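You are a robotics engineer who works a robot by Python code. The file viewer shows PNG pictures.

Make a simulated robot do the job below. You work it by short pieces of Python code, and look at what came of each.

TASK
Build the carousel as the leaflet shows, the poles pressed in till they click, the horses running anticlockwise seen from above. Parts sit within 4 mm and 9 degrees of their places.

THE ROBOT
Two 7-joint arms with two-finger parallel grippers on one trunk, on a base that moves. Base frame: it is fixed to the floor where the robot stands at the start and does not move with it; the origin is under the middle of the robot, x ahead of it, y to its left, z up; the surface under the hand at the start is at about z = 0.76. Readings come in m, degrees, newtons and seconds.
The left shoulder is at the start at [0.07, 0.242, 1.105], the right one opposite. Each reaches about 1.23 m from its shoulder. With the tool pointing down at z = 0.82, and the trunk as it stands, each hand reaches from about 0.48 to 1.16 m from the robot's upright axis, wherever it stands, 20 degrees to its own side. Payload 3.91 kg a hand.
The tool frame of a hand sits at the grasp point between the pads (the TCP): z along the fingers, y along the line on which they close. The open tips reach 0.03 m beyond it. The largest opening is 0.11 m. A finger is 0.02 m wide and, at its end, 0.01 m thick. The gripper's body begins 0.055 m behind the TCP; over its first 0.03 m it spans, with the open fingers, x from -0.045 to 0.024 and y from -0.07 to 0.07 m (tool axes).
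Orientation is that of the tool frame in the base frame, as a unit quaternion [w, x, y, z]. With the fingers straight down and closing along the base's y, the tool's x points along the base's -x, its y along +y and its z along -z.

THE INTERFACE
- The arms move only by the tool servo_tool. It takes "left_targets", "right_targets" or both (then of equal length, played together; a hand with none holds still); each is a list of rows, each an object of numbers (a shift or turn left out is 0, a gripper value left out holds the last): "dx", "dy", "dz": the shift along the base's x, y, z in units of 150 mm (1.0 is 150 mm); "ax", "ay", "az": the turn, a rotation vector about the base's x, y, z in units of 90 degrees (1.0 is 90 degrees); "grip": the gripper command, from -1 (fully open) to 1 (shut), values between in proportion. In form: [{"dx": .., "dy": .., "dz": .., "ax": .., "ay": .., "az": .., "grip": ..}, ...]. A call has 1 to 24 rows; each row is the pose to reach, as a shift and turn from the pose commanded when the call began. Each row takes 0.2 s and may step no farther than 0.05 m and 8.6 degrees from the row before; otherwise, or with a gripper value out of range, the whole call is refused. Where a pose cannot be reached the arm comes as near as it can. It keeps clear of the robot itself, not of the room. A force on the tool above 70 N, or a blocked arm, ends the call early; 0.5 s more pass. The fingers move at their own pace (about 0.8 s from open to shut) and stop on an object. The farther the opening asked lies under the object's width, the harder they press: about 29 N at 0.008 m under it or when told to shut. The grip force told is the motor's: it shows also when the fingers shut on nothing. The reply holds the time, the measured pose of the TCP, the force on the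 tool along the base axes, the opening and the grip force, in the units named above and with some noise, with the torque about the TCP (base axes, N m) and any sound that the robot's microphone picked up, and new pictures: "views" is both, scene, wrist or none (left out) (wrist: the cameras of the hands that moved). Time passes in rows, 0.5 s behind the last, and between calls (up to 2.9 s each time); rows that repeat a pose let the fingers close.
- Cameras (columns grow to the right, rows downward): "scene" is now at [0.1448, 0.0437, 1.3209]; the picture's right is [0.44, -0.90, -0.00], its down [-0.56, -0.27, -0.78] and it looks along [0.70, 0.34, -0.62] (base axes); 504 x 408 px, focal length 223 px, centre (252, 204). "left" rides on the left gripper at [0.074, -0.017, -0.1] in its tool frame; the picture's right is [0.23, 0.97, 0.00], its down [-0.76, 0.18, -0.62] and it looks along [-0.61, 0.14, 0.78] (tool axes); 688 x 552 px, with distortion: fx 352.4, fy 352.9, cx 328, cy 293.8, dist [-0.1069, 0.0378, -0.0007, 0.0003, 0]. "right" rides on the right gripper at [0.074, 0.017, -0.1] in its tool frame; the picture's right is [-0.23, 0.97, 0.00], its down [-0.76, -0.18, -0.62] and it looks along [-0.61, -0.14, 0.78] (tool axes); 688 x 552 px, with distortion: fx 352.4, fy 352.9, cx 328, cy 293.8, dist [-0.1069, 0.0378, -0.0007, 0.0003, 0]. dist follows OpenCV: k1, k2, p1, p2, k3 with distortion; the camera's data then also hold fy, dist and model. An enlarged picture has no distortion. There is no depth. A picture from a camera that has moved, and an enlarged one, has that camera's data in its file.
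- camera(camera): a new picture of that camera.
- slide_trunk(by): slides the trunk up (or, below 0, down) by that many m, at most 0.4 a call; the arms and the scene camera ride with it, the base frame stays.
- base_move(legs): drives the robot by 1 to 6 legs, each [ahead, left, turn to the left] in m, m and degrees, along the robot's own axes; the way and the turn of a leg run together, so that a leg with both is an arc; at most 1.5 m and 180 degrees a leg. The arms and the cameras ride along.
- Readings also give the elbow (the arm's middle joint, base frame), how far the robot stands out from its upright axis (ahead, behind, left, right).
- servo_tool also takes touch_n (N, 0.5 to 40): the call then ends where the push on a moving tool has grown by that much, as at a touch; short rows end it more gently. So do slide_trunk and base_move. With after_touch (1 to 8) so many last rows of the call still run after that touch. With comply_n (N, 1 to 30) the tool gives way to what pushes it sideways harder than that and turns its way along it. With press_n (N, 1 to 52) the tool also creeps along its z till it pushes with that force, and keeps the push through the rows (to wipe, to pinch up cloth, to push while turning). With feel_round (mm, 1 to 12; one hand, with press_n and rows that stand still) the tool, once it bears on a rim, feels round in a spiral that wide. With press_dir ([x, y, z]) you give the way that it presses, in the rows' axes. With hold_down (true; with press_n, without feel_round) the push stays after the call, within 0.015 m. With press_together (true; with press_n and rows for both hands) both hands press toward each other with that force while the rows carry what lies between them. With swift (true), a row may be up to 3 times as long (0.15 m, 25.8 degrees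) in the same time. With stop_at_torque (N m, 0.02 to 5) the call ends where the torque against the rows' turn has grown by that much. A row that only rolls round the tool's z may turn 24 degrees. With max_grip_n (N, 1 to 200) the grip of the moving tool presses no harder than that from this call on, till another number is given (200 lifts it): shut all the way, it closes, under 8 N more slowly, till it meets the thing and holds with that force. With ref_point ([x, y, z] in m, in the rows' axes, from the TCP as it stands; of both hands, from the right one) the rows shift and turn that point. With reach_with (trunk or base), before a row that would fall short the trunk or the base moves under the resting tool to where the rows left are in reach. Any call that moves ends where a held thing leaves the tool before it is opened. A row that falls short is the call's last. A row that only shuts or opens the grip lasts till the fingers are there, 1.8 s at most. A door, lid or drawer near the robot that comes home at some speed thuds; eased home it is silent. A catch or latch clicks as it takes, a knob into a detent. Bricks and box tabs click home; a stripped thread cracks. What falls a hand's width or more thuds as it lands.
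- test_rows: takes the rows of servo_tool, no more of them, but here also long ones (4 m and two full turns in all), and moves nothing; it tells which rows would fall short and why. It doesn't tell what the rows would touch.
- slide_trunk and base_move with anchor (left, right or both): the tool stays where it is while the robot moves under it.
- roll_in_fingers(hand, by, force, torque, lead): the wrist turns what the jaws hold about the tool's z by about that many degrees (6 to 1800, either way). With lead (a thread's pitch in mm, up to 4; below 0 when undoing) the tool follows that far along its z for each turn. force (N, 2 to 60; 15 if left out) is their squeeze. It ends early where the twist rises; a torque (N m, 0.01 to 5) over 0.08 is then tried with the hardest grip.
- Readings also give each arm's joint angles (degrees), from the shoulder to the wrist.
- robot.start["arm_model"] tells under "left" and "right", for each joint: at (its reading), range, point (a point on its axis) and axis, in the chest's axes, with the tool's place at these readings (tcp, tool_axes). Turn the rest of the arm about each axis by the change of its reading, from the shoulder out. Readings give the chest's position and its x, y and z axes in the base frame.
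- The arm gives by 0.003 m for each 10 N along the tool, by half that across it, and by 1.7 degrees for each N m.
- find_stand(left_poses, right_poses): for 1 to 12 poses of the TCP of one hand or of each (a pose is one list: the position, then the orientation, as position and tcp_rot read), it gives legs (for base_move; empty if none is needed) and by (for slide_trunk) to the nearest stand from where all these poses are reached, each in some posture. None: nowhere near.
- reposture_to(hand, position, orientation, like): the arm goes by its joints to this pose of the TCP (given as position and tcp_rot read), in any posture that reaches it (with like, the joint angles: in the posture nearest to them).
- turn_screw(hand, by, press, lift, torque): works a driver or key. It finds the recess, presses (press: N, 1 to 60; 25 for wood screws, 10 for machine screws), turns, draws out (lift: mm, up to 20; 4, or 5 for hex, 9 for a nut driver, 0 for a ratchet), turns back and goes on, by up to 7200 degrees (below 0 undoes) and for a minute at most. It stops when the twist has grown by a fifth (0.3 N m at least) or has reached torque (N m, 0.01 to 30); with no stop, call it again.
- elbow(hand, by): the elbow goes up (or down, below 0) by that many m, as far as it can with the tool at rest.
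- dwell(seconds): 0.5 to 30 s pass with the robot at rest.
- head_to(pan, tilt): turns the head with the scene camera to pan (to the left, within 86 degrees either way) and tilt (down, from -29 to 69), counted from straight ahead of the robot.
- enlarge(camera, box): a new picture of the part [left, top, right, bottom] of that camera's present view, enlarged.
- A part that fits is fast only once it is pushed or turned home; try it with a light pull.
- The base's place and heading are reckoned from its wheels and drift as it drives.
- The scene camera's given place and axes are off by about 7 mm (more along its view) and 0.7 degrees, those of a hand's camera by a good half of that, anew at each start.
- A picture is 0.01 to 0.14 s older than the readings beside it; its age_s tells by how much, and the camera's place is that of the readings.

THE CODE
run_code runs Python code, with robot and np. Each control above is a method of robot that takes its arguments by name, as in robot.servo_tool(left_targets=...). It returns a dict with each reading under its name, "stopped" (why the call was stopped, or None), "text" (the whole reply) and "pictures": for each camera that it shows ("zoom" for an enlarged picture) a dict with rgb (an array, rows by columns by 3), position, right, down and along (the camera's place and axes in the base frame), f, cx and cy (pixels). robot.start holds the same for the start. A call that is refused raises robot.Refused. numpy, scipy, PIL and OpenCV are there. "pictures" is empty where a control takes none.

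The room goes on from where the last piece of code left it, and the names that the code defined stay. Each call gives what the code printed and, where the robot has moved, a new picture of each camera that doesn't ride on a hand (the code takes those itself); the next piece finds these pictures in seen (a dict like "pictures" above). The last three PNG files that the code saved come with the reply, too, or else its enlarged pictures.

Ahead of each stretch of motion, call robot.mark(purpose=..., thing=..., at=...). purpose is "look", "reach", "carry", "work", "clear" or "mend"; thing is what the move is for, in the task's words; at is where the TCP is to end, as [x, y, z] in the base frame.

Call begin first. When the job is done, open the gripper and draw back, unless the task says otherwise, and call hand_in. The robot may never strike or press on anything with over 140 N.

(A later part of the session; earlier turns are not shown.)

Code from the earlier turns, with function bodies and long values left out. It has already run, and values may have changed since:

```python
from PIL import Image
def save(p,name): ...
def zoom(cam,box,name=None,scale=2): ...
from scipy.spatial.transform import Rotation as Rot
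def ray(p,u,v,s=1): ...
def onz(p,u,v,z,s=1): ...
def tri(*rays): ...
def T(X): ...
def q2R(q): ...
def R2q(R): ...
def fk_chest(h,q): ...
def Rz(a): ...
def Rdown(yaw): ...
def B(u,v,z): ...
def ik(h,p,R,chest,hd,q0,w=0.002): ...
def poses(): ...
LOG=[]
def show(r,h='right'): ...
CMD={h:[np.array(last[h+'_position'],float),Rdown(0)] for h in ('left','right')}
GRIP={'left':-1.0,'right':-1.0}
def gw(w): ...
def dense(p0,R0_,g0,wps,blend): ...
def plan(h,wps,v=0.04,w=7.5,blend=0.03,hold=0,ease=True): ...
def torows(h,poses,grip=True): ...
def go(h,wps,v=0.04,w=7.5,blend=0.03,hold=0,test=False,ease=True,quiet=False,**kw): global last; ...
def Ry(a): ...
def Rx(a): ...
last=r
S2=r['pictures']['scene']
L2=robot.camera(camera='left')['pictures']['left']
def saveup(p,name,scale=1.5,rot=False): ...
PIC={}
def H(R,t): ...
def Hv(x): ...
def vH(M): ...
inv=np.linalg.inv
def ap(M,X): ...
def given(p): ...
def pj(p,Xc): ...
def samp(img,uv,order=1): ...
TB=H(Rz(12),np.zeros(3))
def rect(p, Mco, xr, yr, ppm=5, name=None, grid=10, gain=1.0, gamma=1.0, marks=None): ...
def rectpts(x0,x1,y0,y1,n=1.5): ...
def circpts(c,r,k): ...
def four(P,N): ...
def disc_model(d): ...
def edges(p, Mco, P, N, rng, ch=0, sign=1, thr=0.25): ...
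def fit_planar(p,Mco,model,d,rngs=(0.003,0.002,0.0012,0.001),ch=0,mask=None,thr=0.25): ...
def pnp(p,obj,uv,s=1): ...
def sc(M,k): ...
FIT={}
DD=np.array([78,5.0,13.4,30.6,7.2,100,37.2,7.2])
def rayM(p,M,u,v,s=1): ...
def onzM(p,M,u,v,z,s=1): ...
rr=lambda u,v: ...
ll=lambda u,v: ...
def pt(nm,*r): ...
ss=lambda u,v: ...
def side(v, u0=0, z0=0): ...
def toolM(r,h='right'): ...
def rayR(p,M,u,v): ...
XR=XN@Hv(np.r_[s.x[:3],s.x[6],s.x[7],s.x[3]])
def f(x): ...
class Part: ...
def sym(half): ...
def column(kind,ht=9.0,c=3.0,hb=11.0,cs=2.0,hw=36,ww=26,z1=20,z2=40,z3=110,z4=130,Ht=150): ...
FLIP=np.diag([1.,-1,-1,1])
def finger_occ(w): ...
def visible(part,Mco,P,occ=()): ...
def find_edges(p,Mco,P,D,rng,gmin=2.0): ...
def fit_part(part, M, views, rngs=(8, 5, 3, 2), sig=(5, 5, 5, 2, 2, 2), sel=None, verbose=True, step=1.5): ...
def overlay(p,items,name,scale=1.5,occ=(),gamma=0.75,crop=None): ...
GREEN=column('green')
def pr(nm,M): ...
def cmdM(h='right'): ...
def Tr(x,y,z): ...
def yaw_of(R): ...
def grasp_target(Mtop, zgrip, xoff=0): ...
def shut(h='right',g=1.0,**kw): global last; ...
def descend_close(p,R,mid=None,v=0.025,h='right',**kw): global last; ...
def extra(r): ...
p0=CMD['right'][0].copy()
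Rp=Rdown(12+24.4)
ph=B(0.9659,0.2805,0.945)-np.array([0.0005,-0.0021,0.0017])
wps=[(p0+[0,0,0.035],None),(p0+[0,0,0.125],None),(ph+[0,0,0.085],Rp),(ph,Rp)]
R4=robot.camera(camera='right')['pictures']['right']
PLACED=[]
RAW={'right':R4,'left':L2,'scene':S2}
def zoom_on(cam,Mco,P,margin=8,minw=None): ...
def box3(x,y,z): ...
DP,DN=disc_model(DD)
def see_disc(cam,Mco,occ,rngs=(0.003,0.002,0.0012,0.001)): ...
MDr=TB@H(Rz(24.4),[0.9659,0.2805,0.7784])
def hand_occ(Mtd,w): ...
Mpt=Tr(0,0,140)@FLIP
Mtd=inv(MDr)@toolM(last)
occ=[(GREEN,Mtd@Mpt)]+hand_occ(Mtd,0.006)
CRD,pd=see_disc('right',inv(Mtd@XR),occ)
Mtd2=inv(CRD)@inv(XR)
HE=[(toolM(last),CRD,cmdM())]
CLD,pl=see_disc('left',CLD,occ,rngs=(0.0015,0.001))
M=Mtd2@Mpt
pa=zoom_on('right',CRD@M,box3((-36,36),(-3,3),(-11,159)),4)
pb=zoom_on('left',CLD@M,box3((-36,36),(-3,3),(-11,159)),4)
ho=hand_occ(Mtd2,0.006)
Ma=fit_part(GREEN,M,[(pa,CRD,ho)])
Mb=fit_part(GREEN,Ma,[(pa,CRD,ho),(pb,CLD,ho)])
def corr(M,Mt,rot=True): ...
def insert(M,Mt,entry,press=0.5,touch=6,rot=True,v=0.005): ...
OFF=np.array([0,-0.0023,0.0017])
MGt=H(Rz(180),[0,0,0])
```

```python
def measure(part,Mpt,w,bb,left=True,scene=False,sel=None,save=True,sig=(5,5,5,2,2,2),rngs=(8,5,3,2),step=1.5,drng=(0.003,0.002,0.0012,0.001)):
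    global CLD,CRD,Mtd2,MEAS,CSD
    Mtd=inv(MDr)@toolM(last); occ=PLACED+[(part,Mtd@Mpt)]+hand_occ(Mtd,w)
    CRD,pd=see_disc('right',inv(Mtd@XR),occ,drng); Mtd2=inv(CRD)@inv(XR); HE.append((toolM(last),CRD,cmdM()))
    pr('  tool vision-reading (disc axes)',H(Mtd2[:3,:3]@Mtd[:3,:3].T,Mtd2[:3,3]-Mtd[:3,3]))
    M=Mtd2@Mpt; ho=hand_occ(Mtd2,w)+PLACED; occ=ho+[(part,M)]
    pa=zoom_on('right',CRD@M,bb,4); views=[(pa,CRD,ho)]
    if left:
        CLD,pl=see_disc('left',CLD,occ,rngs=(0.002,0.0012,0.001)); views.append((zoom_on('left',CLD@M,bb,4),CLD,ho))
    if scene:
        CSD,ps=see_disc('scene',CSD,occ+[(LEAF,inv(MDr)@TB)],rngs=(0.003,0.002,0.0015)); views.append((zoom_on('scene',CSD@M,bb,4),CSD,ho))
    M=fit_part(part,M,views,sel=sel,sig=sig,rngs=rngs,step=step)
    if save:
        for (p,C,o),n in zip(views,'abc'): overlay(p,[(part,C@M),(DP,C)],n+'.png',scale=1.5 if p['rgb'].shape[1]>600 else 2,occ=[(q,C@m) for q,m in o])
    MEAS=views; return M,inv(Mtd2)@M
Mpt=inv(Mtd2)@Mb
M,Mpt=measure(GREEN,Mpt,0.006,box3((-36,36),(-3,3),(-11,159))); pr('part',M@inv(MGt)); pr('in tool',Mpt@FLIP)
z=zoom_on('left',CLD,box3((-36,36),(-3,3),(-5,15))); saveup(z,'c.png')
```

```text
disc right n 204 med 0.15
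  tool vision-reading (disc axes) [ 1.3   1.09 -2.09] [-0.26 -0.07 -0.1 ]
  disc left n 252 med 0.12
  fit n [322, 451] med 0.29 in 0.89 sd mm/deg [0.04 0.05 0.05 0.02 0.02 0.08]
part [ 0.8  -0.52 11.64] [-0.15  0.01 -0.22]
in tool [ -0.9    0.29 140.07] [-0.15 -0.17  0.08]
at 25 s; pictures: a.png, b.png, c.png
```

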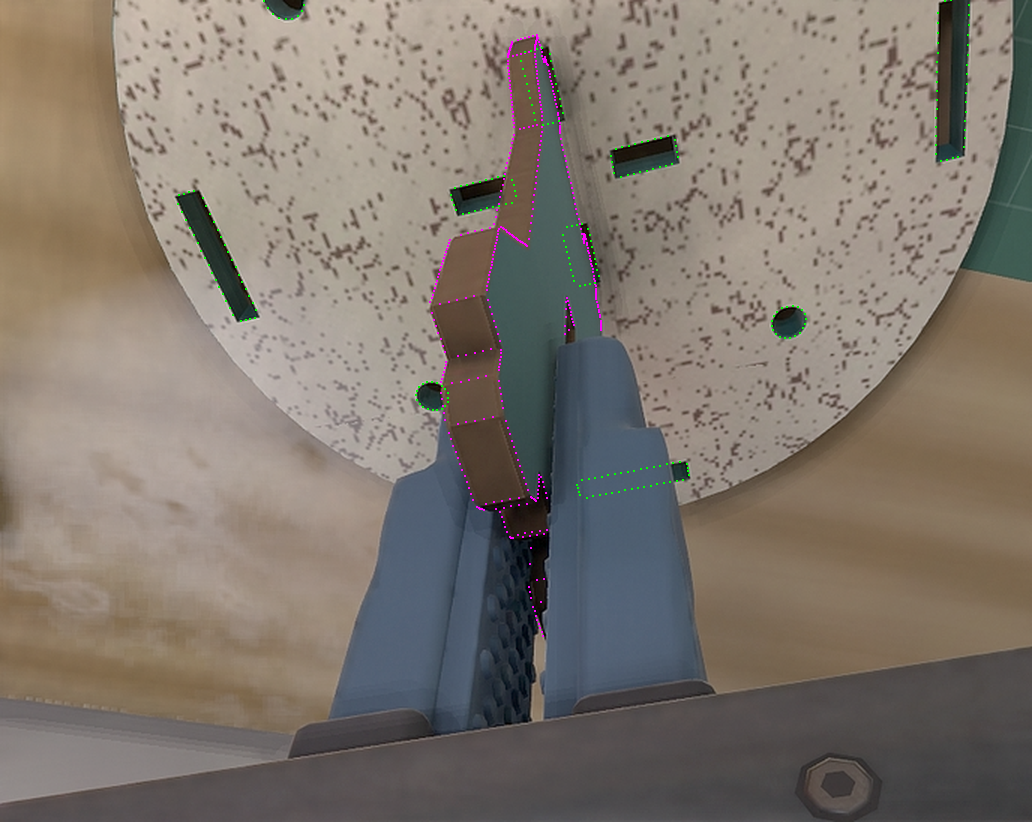

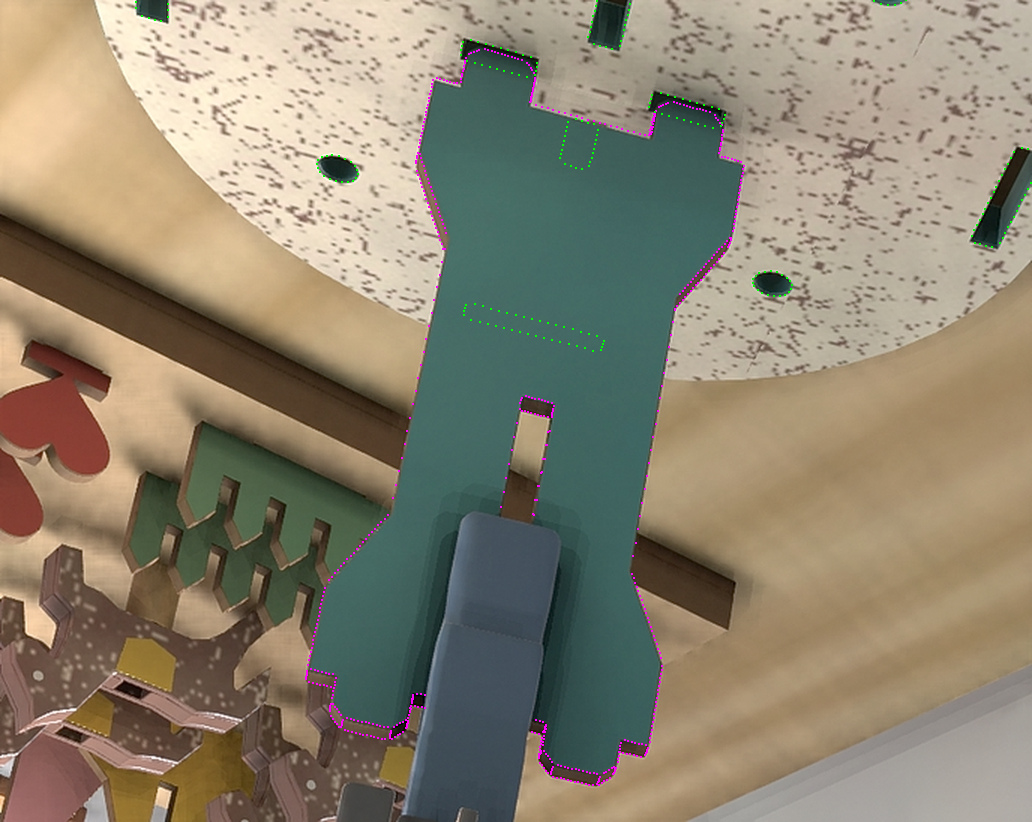

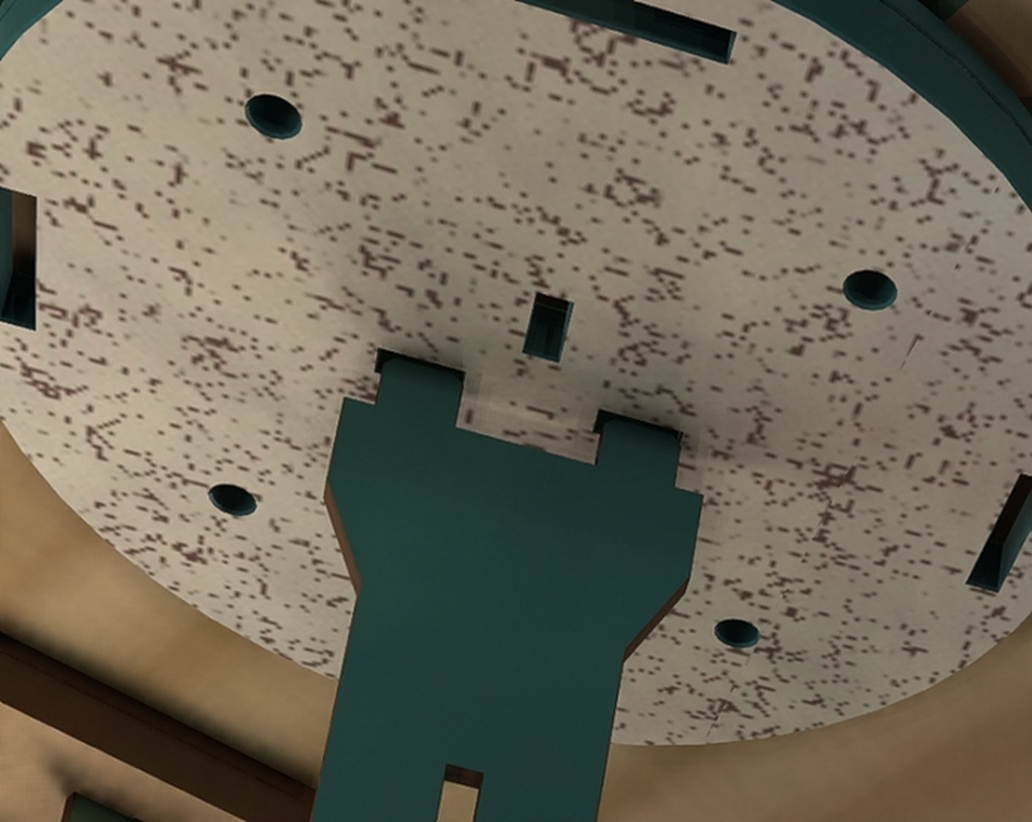

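```python
def insert2(M,Mt,press=0.4,touch=6,rot=False,v=0.004,first=0.0,gain=1.0):
    p,R=corr(M,Mt,rot); up=np.array([0,0,1e-3]); c=CMD['right'][0]
    p[:2]=c[:2]+gain*(p-c)[:2]
    poses=[(np.r_[p[:2],c[2]-first*1e-3],R,GRIP['right'])]*2
    h0=(c-p)[2]*1000-first+press; n=max(1,int(np.ceil(h0/(v*1000))))
    poses+=[(p+(h0*(1-(i+1)/n)-press)*up,R,GRIP['right']) for i in range(n)]; poses+=[poses[-1]]*2
    return run(poses,touch_n=touch)
def run(poses,h='right',**kw):
    global last,OFF
    r=robot.servo_tool(**{h+'_targets':torows(h,poses)},**kw); last=r; GRIP[h]=poses[-1][2]
    if r['stopped']:
        import re
        k=int(re.search(r'row (\d+)',r['stopped']).group(1))-1; p,R,g=poses[min(k,len(poses)-1)]
        CMD[h]=[np.r_[p[:2],r[h+'_position'][2]-OFF[2]],R]; GRIP[h]=g
    else: CMD[h]=[poses[-1][0].copy(),poses[-1][1]]
    LOG.append((h,CMD[h][0].copy(),CMD[h][1].copy(),{k:v for k,v in r.items() if k!='pictures'}))
    show(r,h); print('   err mm',((np.array(r[h+'_position'])-CMD[h][0])*1000).round(1),[e for e in extra(r) if 'allow a turn' not in e and 'stopped in' not in e]); return r
r=insert2(M,MGt,first=-0.3)
M,Mpt=measure(GREEN,Mpt,0.006,box3((-36,36),(-3,3),(-11,159)),sel=lambda P:P[:,2]>0.5); pr('part',M@inv(MGt)); pr('in tool',Mpt@FLIP)
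```

```text
t 26.8 stop stopped in row 4 (right hand): the force on the tool changed by as much as was asked; the commanded pose now lies on the row's line, as far along as the tool got | right T [0.9649 0.28   0.9321] F [-0.2, -0.7, -0.4] M [-0.01, -0.01, 0.03] w 0.0055 g 28.6
   q [71.8, 11.5, -90.1, 75.8, -106.7, 82.1, -139.2] elbow [ 0.718 -0.16   1.213] chest [0.1135, 0.1889, 1.3765] out [0.886, 0.27, 0.691, 0.39]
   err mm [ 0.2 -1.4  1.7] []
  disc right n 193 med 0.14
  tool vision-reading (disc axes) [ 0.89  1.   -1.86] [ 0.01 -0.04 -0.21]
  disc left n 234 med 0.12
  fit n [250, 371] med 0.3 in 0.9 sd mm/deg [0.05 0.07 0.06 0.03 0.02 0.1 ]
part [-0.66  0.62 11.86] [-0.12  0.35  0.3 ]
in tool [ -0.87   0.35 139.97] [-0.16 -0.18  0.08]
at 27 s; pictures: scene, a.png, b.png
```

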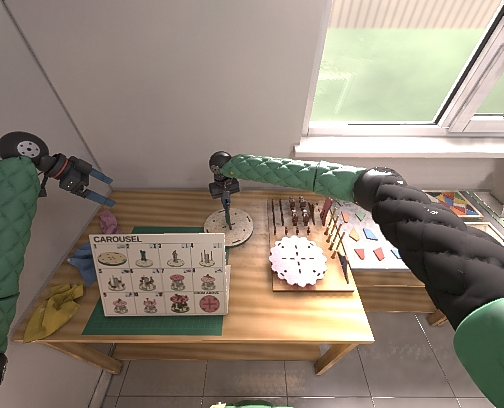

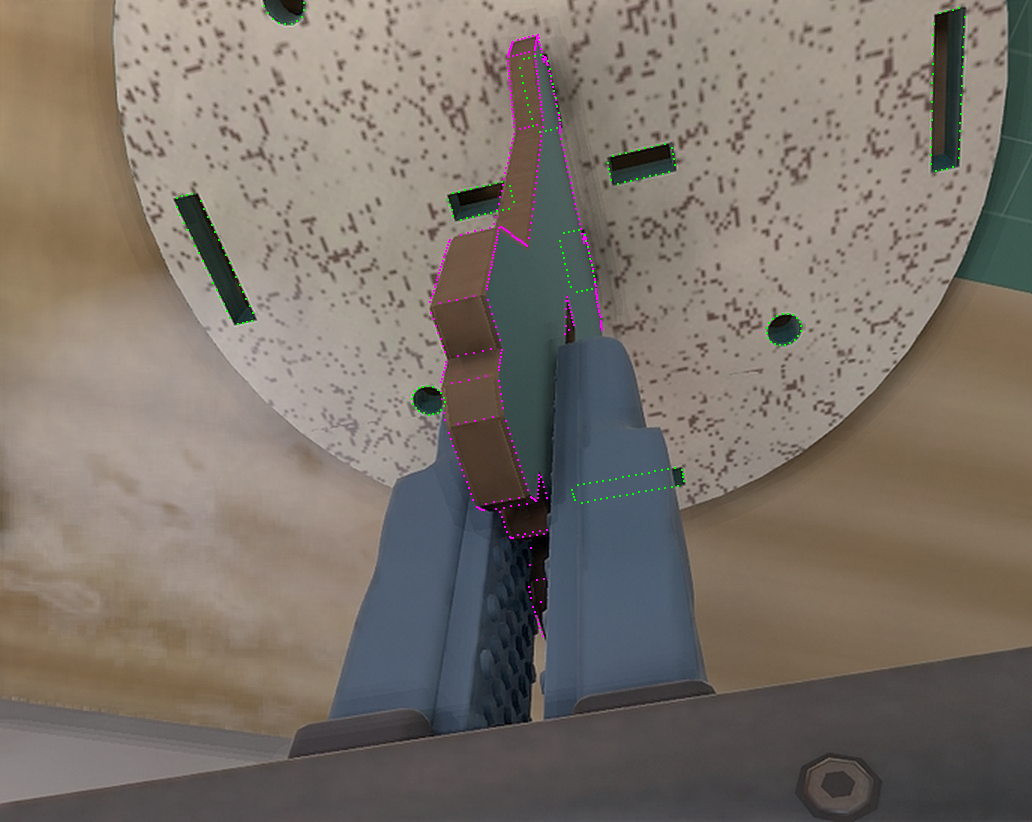

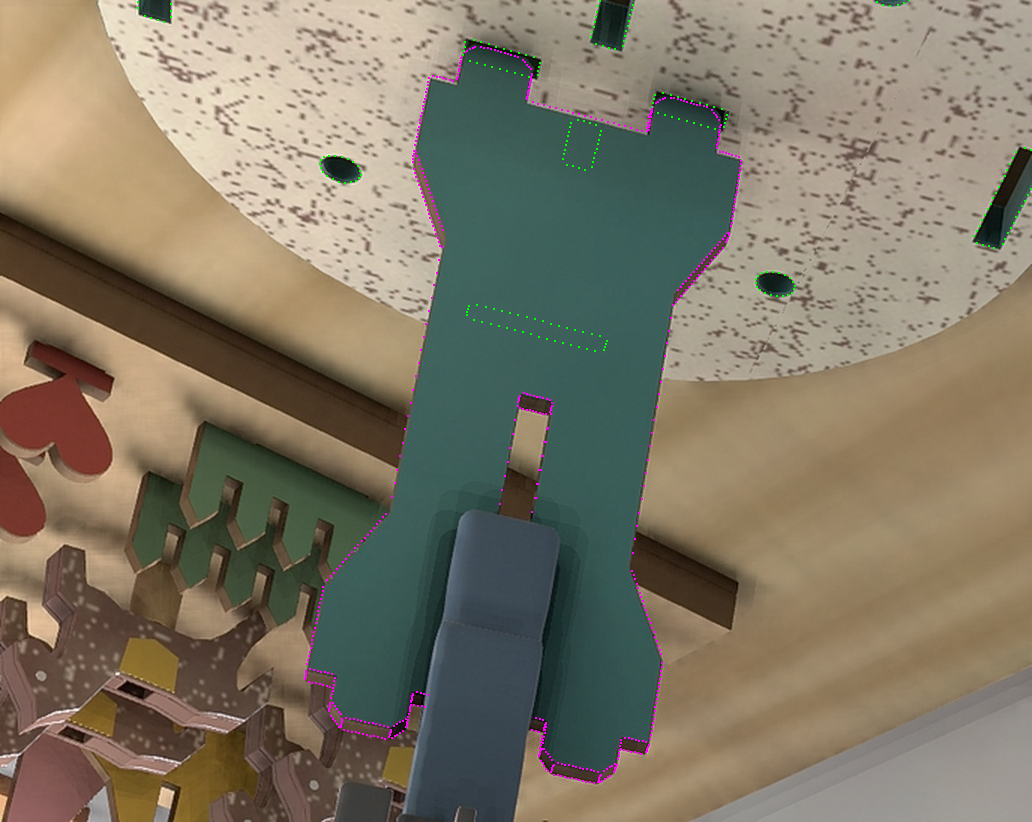

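```python
pr('left cam vs first',inv(FIT['l1_disc'][0])@CLD)
def rel(steps,R=None):
    # steps: offsets in mm along the disc's axes from the commanded pose
    c,Rc=CMD['right']; return [(c+MDr[:3,:3]@np.array(s,float)/1000,Rc if R is None else R,GRIP['right']) for s in steps]
r=run(rel([(0.1,-0.2,-0.6),(0.2,-0.5,-0.9),(0.3,-0.8,-1.1),(0.3,-1.1,-1.3),(0.3,-1.3,-1.5),(0.3,-1.3,-1.8),(0.3,-1.0,-3),(0.3,-0.6,-6),(0.3,-0.6,-9),(0.3,-0.6,-11),(0.3,-0.6,-12.2),(0.3,-0.6,-12.2),(0.3,-0.6,-12.2)]),touch_n=10)
M,Mpt=measure(GREEN,Mpt,0.006,box3((-36,36),(-3,3),(-11,159)),sel=lambda P:P[:,2]>0.5); pr('part',M@inv(MGt)); pr('in tool',Mpt@FLIP); pr('left cam vs first',inv(FIT['l1_disc'][0])@CLD)
```

```text
left cam vs first [-0.62  0.15  0.6 ] [ 0.02 -0.02 -0.  ]
t 29.2 stop stopped in row 9 (right hand): the force on the tool changed by as much as was asked; the commanded pose now lies on the row's line, as far along as the tool got | right T [0.9651 0.2791 0.9325] F [0.2, -0.3, 0.5] M [-0.03, -0.04, 0.01] w 0.0055 g 29.2
   q [71.8, 11.6, -90.2, 75.7, -106.7, 82.0, -139.4] elbow [ 0.718 -0.16   1.213] chest [0.1133, 0.1887, 1.3765] out [0.887, 0.27, 0.691, 0.39]
   err mm [-0.  -1.9  1.7] []
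  disc right n 195 med 0.17
  tool vision-reading (disc axes) [ 1.97  0.56 -2.34] [-0.18 -0.06 -0.22]
  disc left n 252 med 0.13
  fit n [253, 368] med 0.31 in 0.92 sd mm/deg [0.05 0.07 0.06 0.03 0.02 0.1 ]
part [ 0.4  -0.68 11.88] [-0.12  0.27  0.3 ]
in tool [ -0.79   0.31 139.88] [-0.14 -0.17  0.06]
left cam vs first [-0.28  0.12  0.27] [ 0.01 -0.    0.  ]
at 29 s; pictures: scene, a.png, b.png
```

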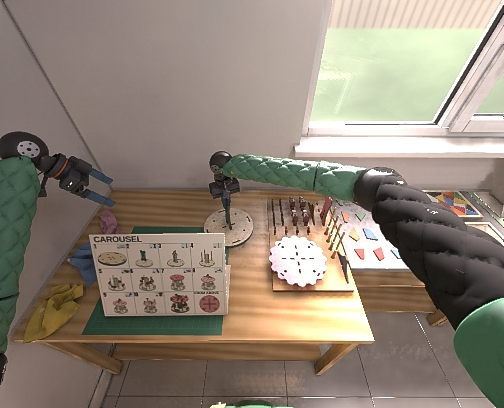

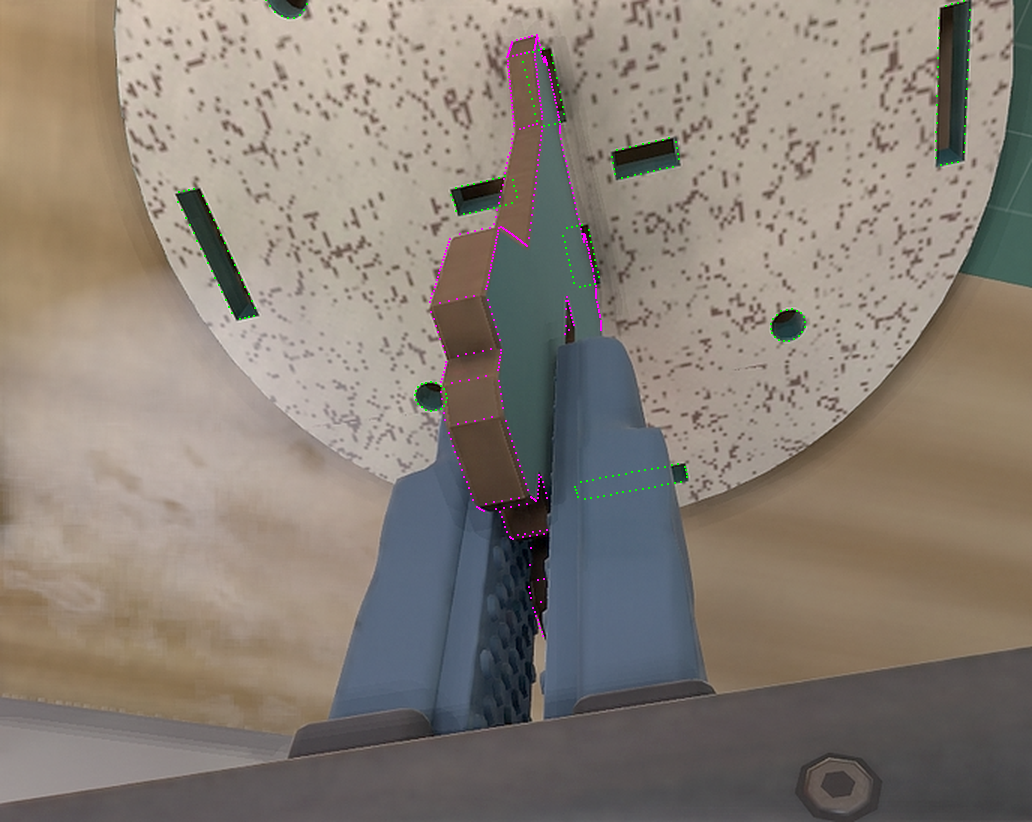

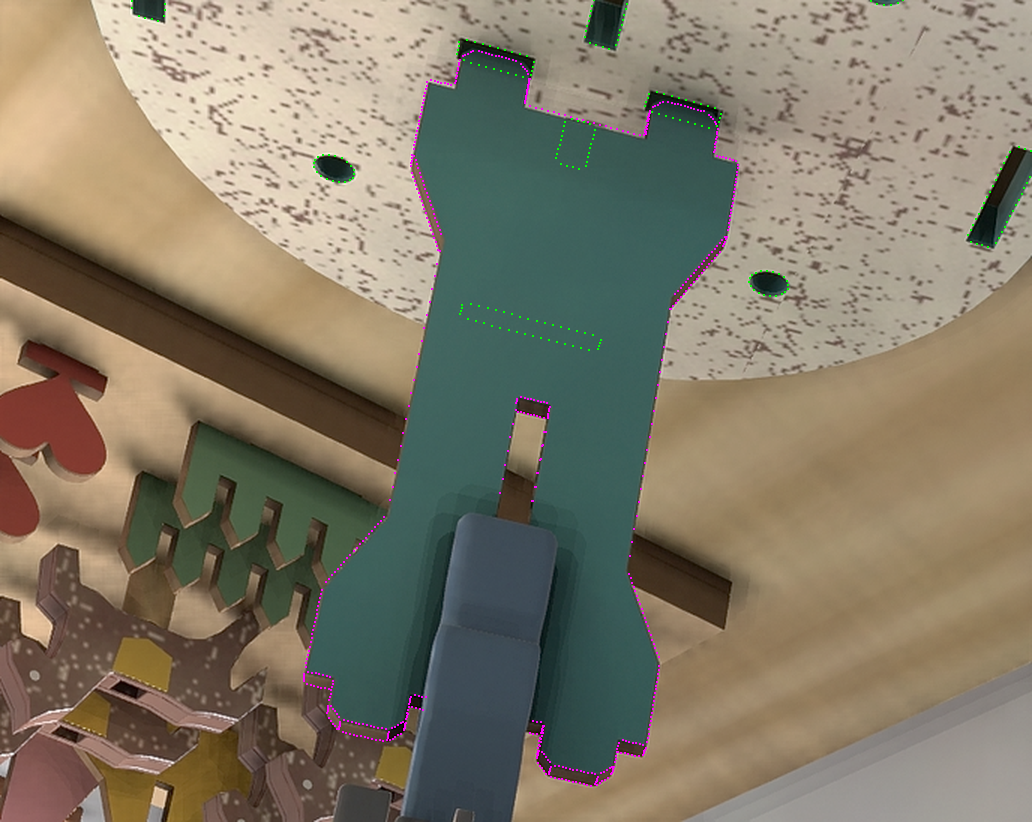

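```python
r=run(rel([(-0.3,0.6,0)]*2))
M,Mpt=measure(GREEN,Mpt,0.006,box3((-36,36),(-3,3),(-11,159)),sel=lambda P:P[:,2]>0.5,save=False); pr('part',M@inv(MGt))
z=zoom_on('left',CLD,box3((-36,36),(-3,3),(-5,15))); overlay(z,[(GREEN,CLD@M)],'a.png',scale=3,crop=(600,600,1600,1200))
z=zoom_on('right',CRD,box3((-36,36),(-3,3),(-5,15))); saveup(z,'b.png')
```

```text
t 30.3 stop None | right T [0.9629 0.2789 0.933 ] F [-0.5, 0.3, 0.0] M [-0.01, -0.05, -0.01] w 0.0055 g 28.8
   q [71.8, 11.7, -90.2, 76.0, -106.7, 82.0, -139.2] elbow [ 0.718 -0.161  1.211] chest [0.1131, 0.1888, 1.3766] out [0.885, 0.27, 0.691, 0.391]
   err mm [-1.5 -2.9  2.2] []
  disc right n 186 med 0.12
  tool vision-reading (disc axes) [ 2.    1.09 -2.51] [-0.19 -0.11 -0.19]
  disc left n 249 med 0.13
  fit n [250, 374] med 0.26 in 0.91 sd mm/deg [0.05 0.07 0.05 0.03 0.02 0.1 ]
part [-1.56  0.58 12.11] [-0.09  0.27  0.35]
at 30 s; pictures: scene, a.png, b.png
```

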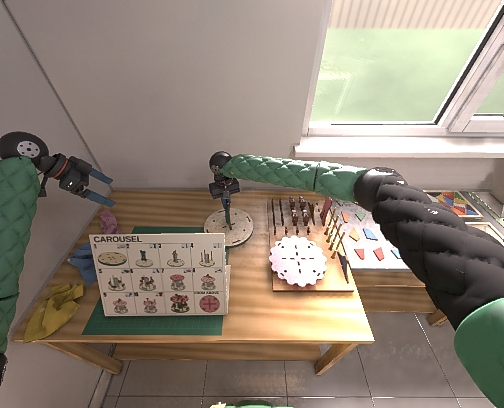

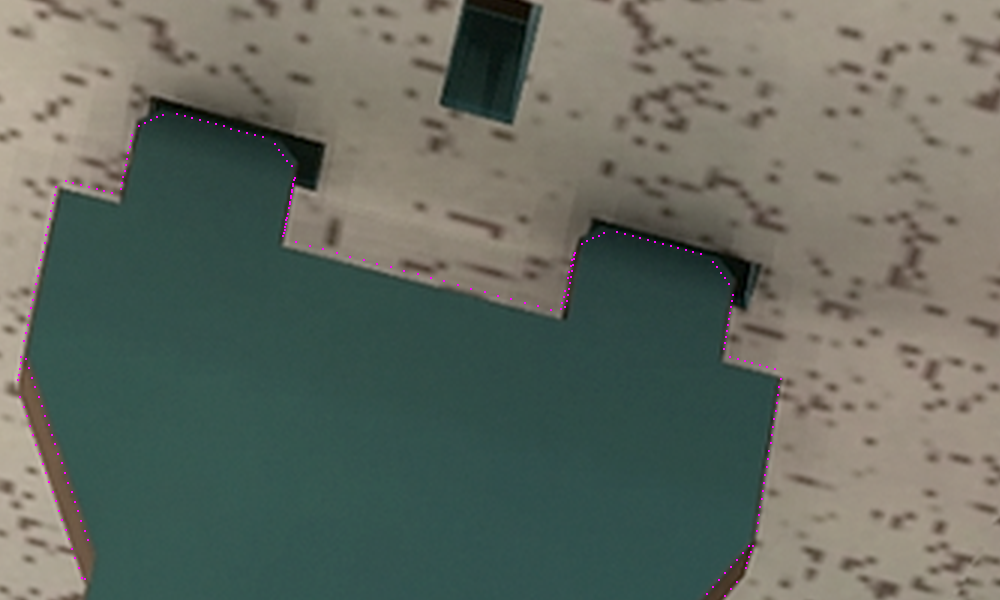

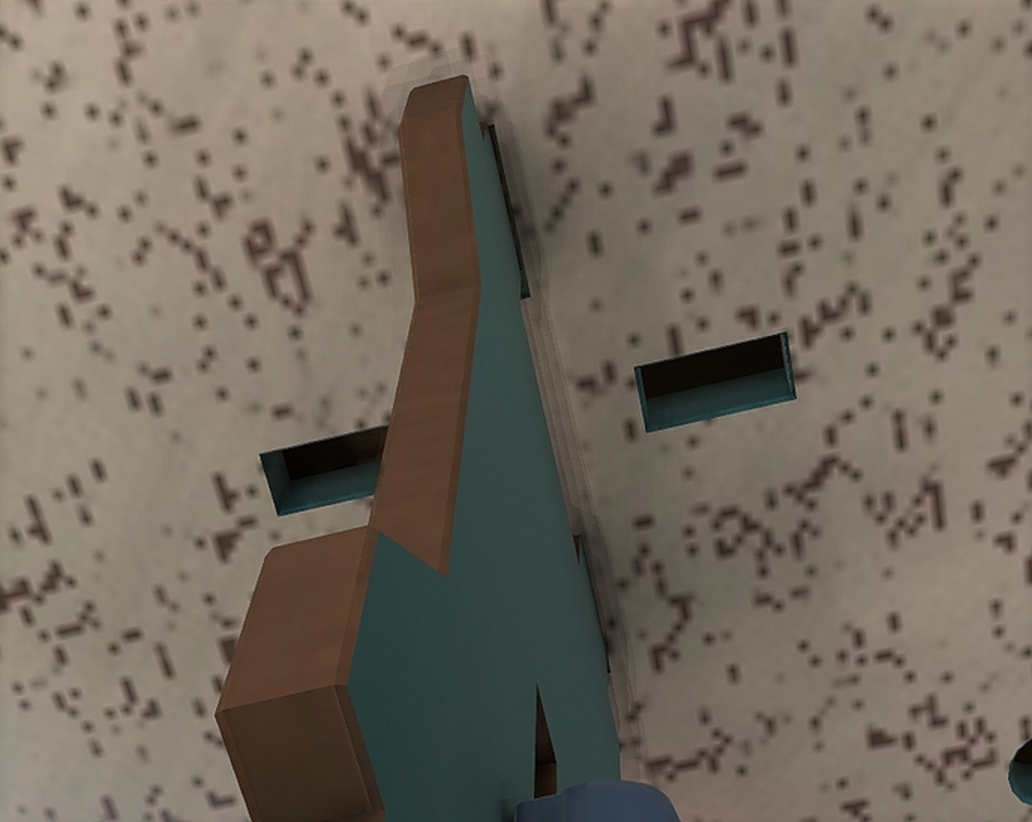

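```python
M,Mpt=measure(GREEN,Mpt,0.006,box3((-36,36),(-3,3),(-11,159)),sel=lambda P:P[:,2]>0.5,save=False); pr('part',M@inv(MGt))
print(MEAS[0][0]['position'],MEAS[0][0]['age_s'],z['position'])
for l in LOG[-5:]: print(l[3]['clock'],l[3]['right_joint angles'],l[3]['right_elbow'],l[3]['chest position'])
for a,b,c in HE: pr('true-cmd',H((inv(b)@inv(XR))[:3,:3]@(inv(MDr)@c)[:3,:3].T,(inv(b)@inv(XR))[:3,3]-(inv(MDr)@c)[:3,3]))
# direction in which each joint moves the plate's foot (disc axes, mm per 0.1 deg)
def jac(r,off=0.14):
    q=np.array(r['right_joint angles']); C=np.array(r['chest axes']).T; p,R,_=fk_chest('right',q); o=[]
    for i in range(7):
        d=q.copy(); d[i]+=0.1; p2,R2_,_=fk_chest('right',d); o.append(np.r_[MDr[:3,:3].T@C@(p2+off*R2_[:,2]-p-off*R[:,2])*1000,np.degrees(MDr[:3,:3].T@C@Rot.from_matrix(R2_@R.T).as_rotvec())])
    return np.array(o)
print(jac(last).round(2))
```

```text
disc right n 186 med 0.12
  tool vision-reading (disc axes) [ 2.02  1.07 -2.51] [-0.18 -0.1  -0.19]
  disc left n 245 med 0.13
  fit n [253, 375] med 0.27 in 0.92 sd mm/deg [0.05 0.07 0.05 0.03 0.02 0.1 ]
part [-1.56  0.57 12.09] [-0.09  0.27  0.34]
[0.8154 0.4436 1.0357] 0.039 [0.8154 0.4436 1.0357]
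23.9 [72.3, 11.8, -89.6, 76.7, -106.7, 82.7, -138.3] [0.7382, -0.0071, 1.2161] [0.1132, 0.1888, 1.3766]
25.4 [71.7, 11.6, -90.0, 75.8, -107.0, 82.0, -138.8] [0.7357, -0.007, 1.2134] [0.1134, 0.1887, 1.3765]
26.8 [71.8, 11.5, -90.1, 75.8, -106.7, 82.1, -139.2] [0.7357, -0.007, 1.2134] [0.1135, 0.1889, 1.3765]
29.2 [71.8, 11.6, -90.2, 75.7, -106.7, 82.0, -139.4] [0.7357, -0.007, 1.2134] [0.1133, 0.1887, 1.3765]
30.3 [71.8, 11.7, -90.2, 76.0, -106.7, 82.0, -139.2] [0.7353, -0.0083, 1.211] [0.1131, 0.1888, 1.3766]
true-cmd [-0.76  0.01  0.35] [-0.28  0.   -0.12]
true-cmd [-0.07 -0.76 -0.39] [-0.4  -0.02 -0.36]
true-cmd [ 0.16 -0.25 -0.16] [-0.38  0.33 -0.07]
true-cmd [ 0.78 -0.97 -0.64] [-0.35  0.24 -0.08]
true-cmd [-0.99 -0.36 -0.31] [-0.36  0.2  -0.05]
true-cmd [-0.97 -0.38 -0.31] [-0.35  0.2  -0.05]
[[ 0.92 -0.41  1.31 -0.04 -0.09  0.  ]
 [-0.1  -1.66 -0.19 -0.03  0.01 -0.09]
 [ 0.58  0.33  0.85  0.08 -0.06 -0.03]
 [-0.4   0.86  0.24  0.03 -0.01  0.09]
 [-0.38  0.43 -0.    0.07  0.07 -0.01]
 [-0.43 -0.38  0.   -0.07  0.08 -0.  ]
 [ 0.    0.    0.    0.   -0.   -0.1 ]]
at 30 s; pictures: 113_zoom.png, 114_zoom.png, 115_zoom.png
```

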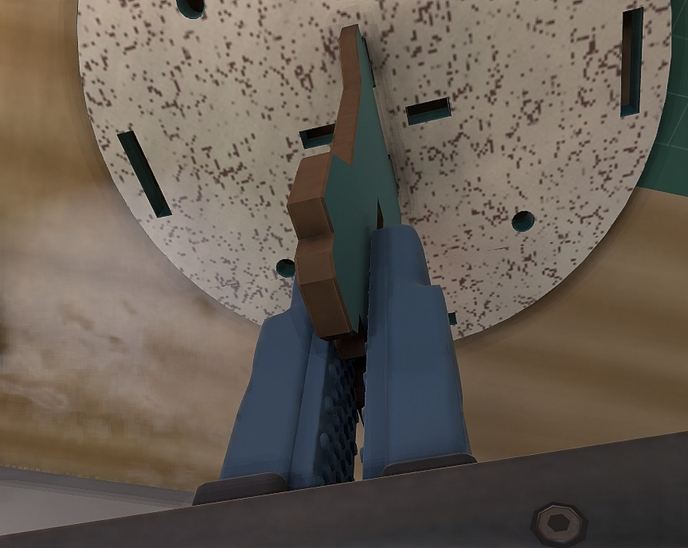

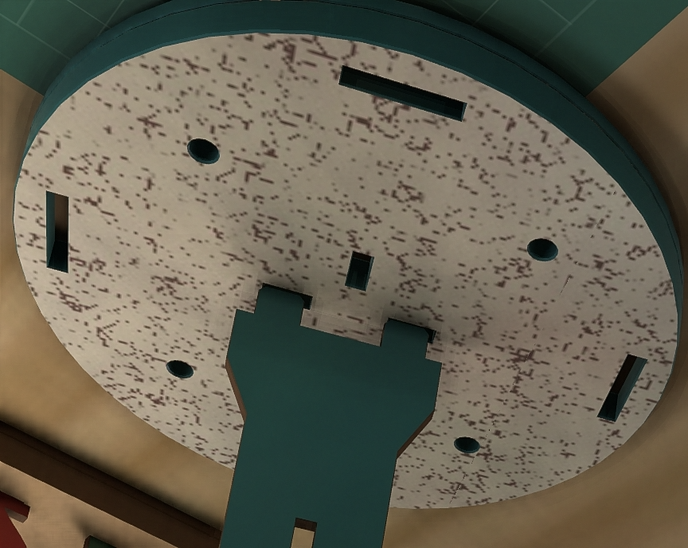

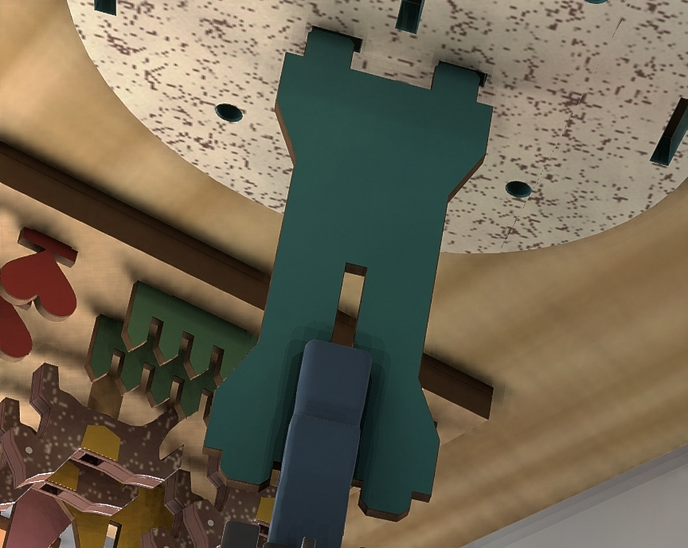

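```python
def run(poses,h='right',**kw):
    global last,OFF
    r=robot.servo_tool(**{h+'_targets':torows(h,poses)},**kw); last=r; GRIP[h]=poses[-1][2]
    import re
    m=re.search(r'row (\d+)',r['stopped'] or '')
    k=int(m.group(1))-1 if m else len(poses)-1; p,R,g=poses[min(k,len(poses)-1)]; GRIP[h]=g
    if r['stopped'] or 'press_n' in kw: CMD[h]=[np.r_[p[:2],r[h+'_position'][2]-OFF[2]],R]
    else: CMD[h]=[p.copy(),R]
    LOG.append((h,CMD[h][0].copy(),CMD[h][1].copy(),{k:v for k,v in r.items() if k!='pictures'}))
    show(r,h); print('   err mm',((np.array(r[h+'_position'])-CMD[h][0])*1000).round(1),[e for e in extra(r) if 'allow a turn' not in e and 'stopped in' not in e]); return r
robot.mark(purpose='work',thing='green column plate',at=(CMD['right'][0]-[0,0,0.012]).tolist())
ys=[0.2,0.2,0.2,0,-0.2,-0.4,-0.6,-0.8,-1.0,-1.2,-1.4,-1.2,-0.9,-0.5,-0.3,-0.3]
r=run(rel([(0.8,y,0) for y in ys]),press_n=3)
M,Mpt=measure(GREEN,Mpt,0.006,box3((-36,36),(-3,3),(-11,159)),sel=lambda P:P[:,2]>0.5); pr('part',M@inv(MGt)); pr('left cam vs first',inv(FIT['l1_disc'][0])@CLD)
```

```text
t 33.7 stop None | right T [0.9631 0.2784 0.9309] F [-0.9, 0.8, 2.1] M [0.05, 0.04, 0.0] w 0.0055 g 28.5
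   q [71.8, 11.7, -90.2, 75.7, -106.5, 81.9, -139.5] elbow [ 0.718 -0.161  1.211] chest [0.1128, 0.1887, 1.3766] out [0.887, 0.27, 0.691, 0.391]
   err mm [-2.1 -3.6  1.7] []
  disc right n 183 med 0.15
  tool vision-reading (disc axes) [ 3.04 -0.09 -0.94] [-0.01  0.01 -0.04]
  disc left n 252 med 0.13
  fit n [252, 372] med 0.29 in 0.91 sd mm/deg [0.05 0.07 0.06 0.03 0.02 0.1 ]
part [-0.82 -0.39 11.54] [0.21 0.39 0.31]
left cam vs first [-0.05  0.08  0.16] [0.02 0.01 0.01]
at 34 s; pictures: scene, a.png, b.png
```

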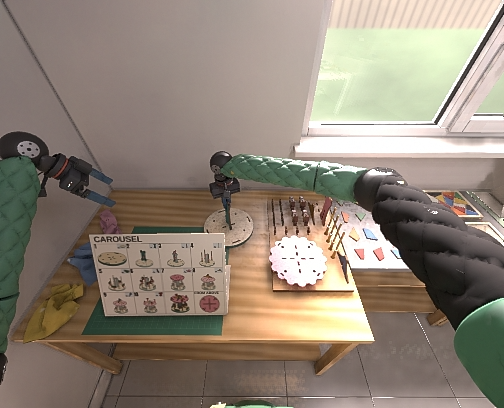

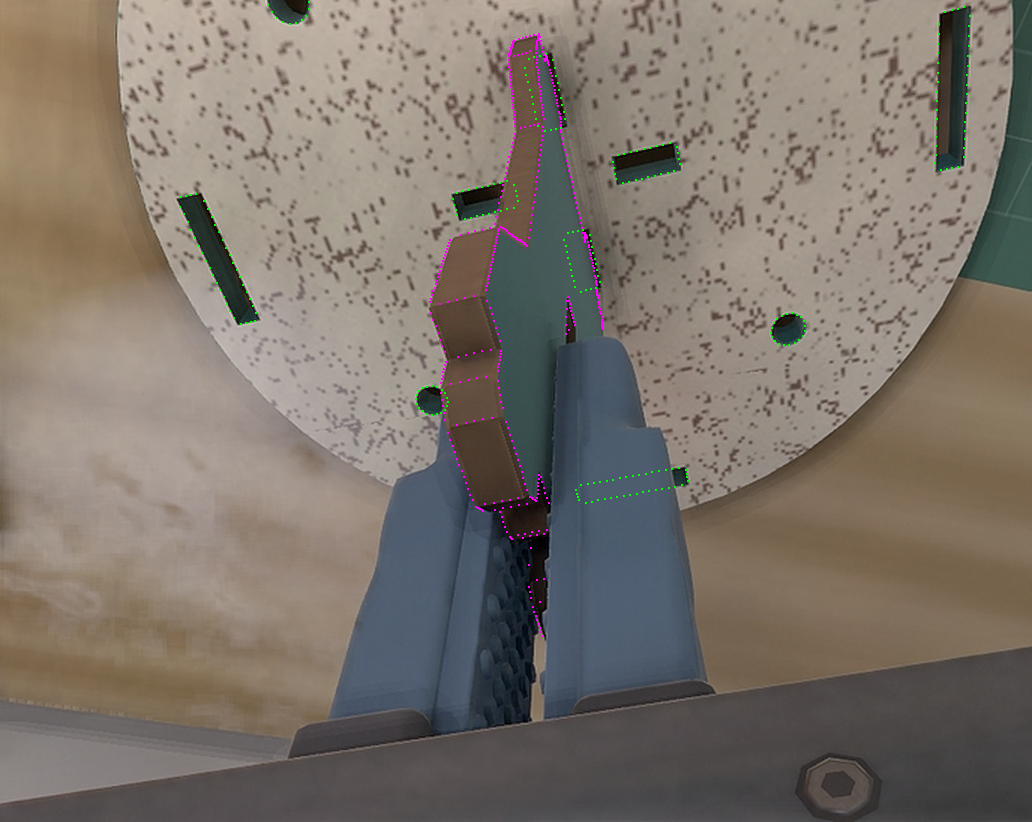

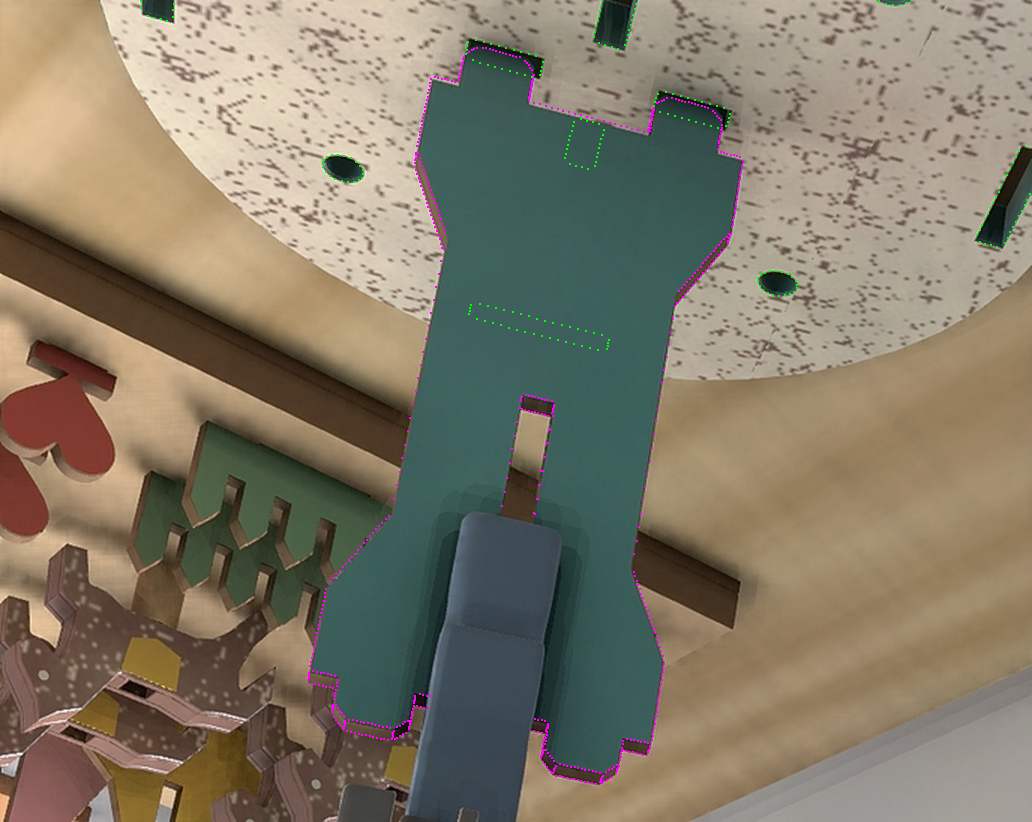

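```python
z=zoom_on('right',CRD,box3((-36,36),(-3,3),(-5,15)))
I1=rect(z,CRD,(-40,40),(-10,10),14,grid=5,gamma=0.6,marks=[[(13.4,-3.6),(13.4,3.6),(14.5,3.6)],[(30.6,-3.6),(30.6,3.6),(29.5,3.6)],[(-13.4,-3.6),(-13.4,3.6),(-14.5,3.6)],[(-30.6,-3.6),(-30.6,3.6),(-29.5,3.6)]])
zl=zoom_on('left',CLD,box3((-36,36),(-3,3),(-5,15)))
I2=rect(zl,CLD,(-40,40),(-16,10),14,grid=5,gamma=0.5)
zs=zoom('scene',[188,192,272,260]); save(zs,'c.png')
I=Image.new('RGB',(I1.width,I1.height+I2.height)); I.paste(I1,(0,0)); I.paste(I2,(0,I1.height)); I.save('a.png')
print(inv(CLD)[:3,3],inv(CRD)[:3,3])
```

```text
[-0.0176  0.4954  0.3989] [-0.0686  0.0186  0.2485]
at 34 s; pictures: c.png, a.png
```

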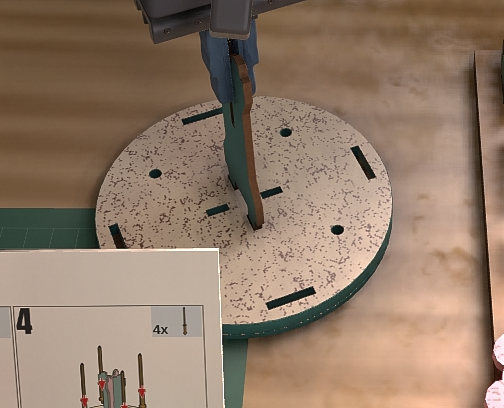

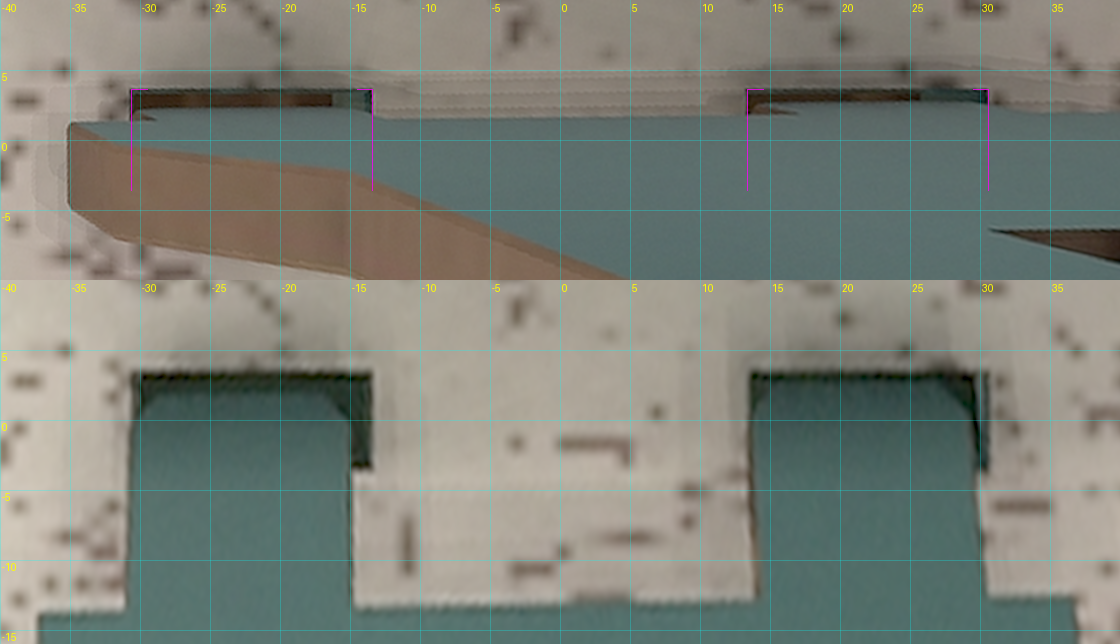

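```python
Rn=Rz(-0.55)@CMD['right'][1]
ys=[0.2,0.4,0.6,0.8,1.0,1.2,1.4,1.6,1.8,2.0,2.0,1.7,1.4,1.1,1.0,1.0]
r=run(rel([(0.4,y,0) for y in ys],Rn),press_n=3)
M,Mpt=measure(GREEN,Mpt,0.006,box3((-36,36),(-3,3),(-11,159)),sel=lambda P:P[:,2]>0.5); pr('part',M@inv(MGt)); pr('left cam vs first',inv(FIT['l1_disc'][0])@CLD)
```

```text
t 37.4 stop None | right T [0.9642 0.2797 0.9195] F [0.5, -0.9, 1.6] M [-0.03, -0.11, -0.01] w 0.0055 g 28.9
   q [71.2, 11.3, -90.6, 75.0, -107.1, 81.2, -139.1] elbow [ 0.714 -0.155  1.204] chest [0.1129, 0.1886, 1.3766] out [0.886, 0.27, 0.691, 0.388]
   err mm [-1.  -3.1  1.7] []
  disc right n 182 med 0.13
  tool vision-reading (disc axes) [ 1.47  1.03 -1.31] [-0.17  0.04 -0.09]
  disc left n 226 med 0.12
  fit n [254, 366] med 0.29 in 0.9 sd mm/deg [0.05 0.07 0.06 0.03 0.02 0.1 ]
part [-0.32  0.47 -0.24] [-0.2   0.18 -0.2 ]
left cam vs first [-0.01  0.03  0.07] [0.02 0.02 0.01]
at 37 s; pictures: scene, a.png, b.png
```

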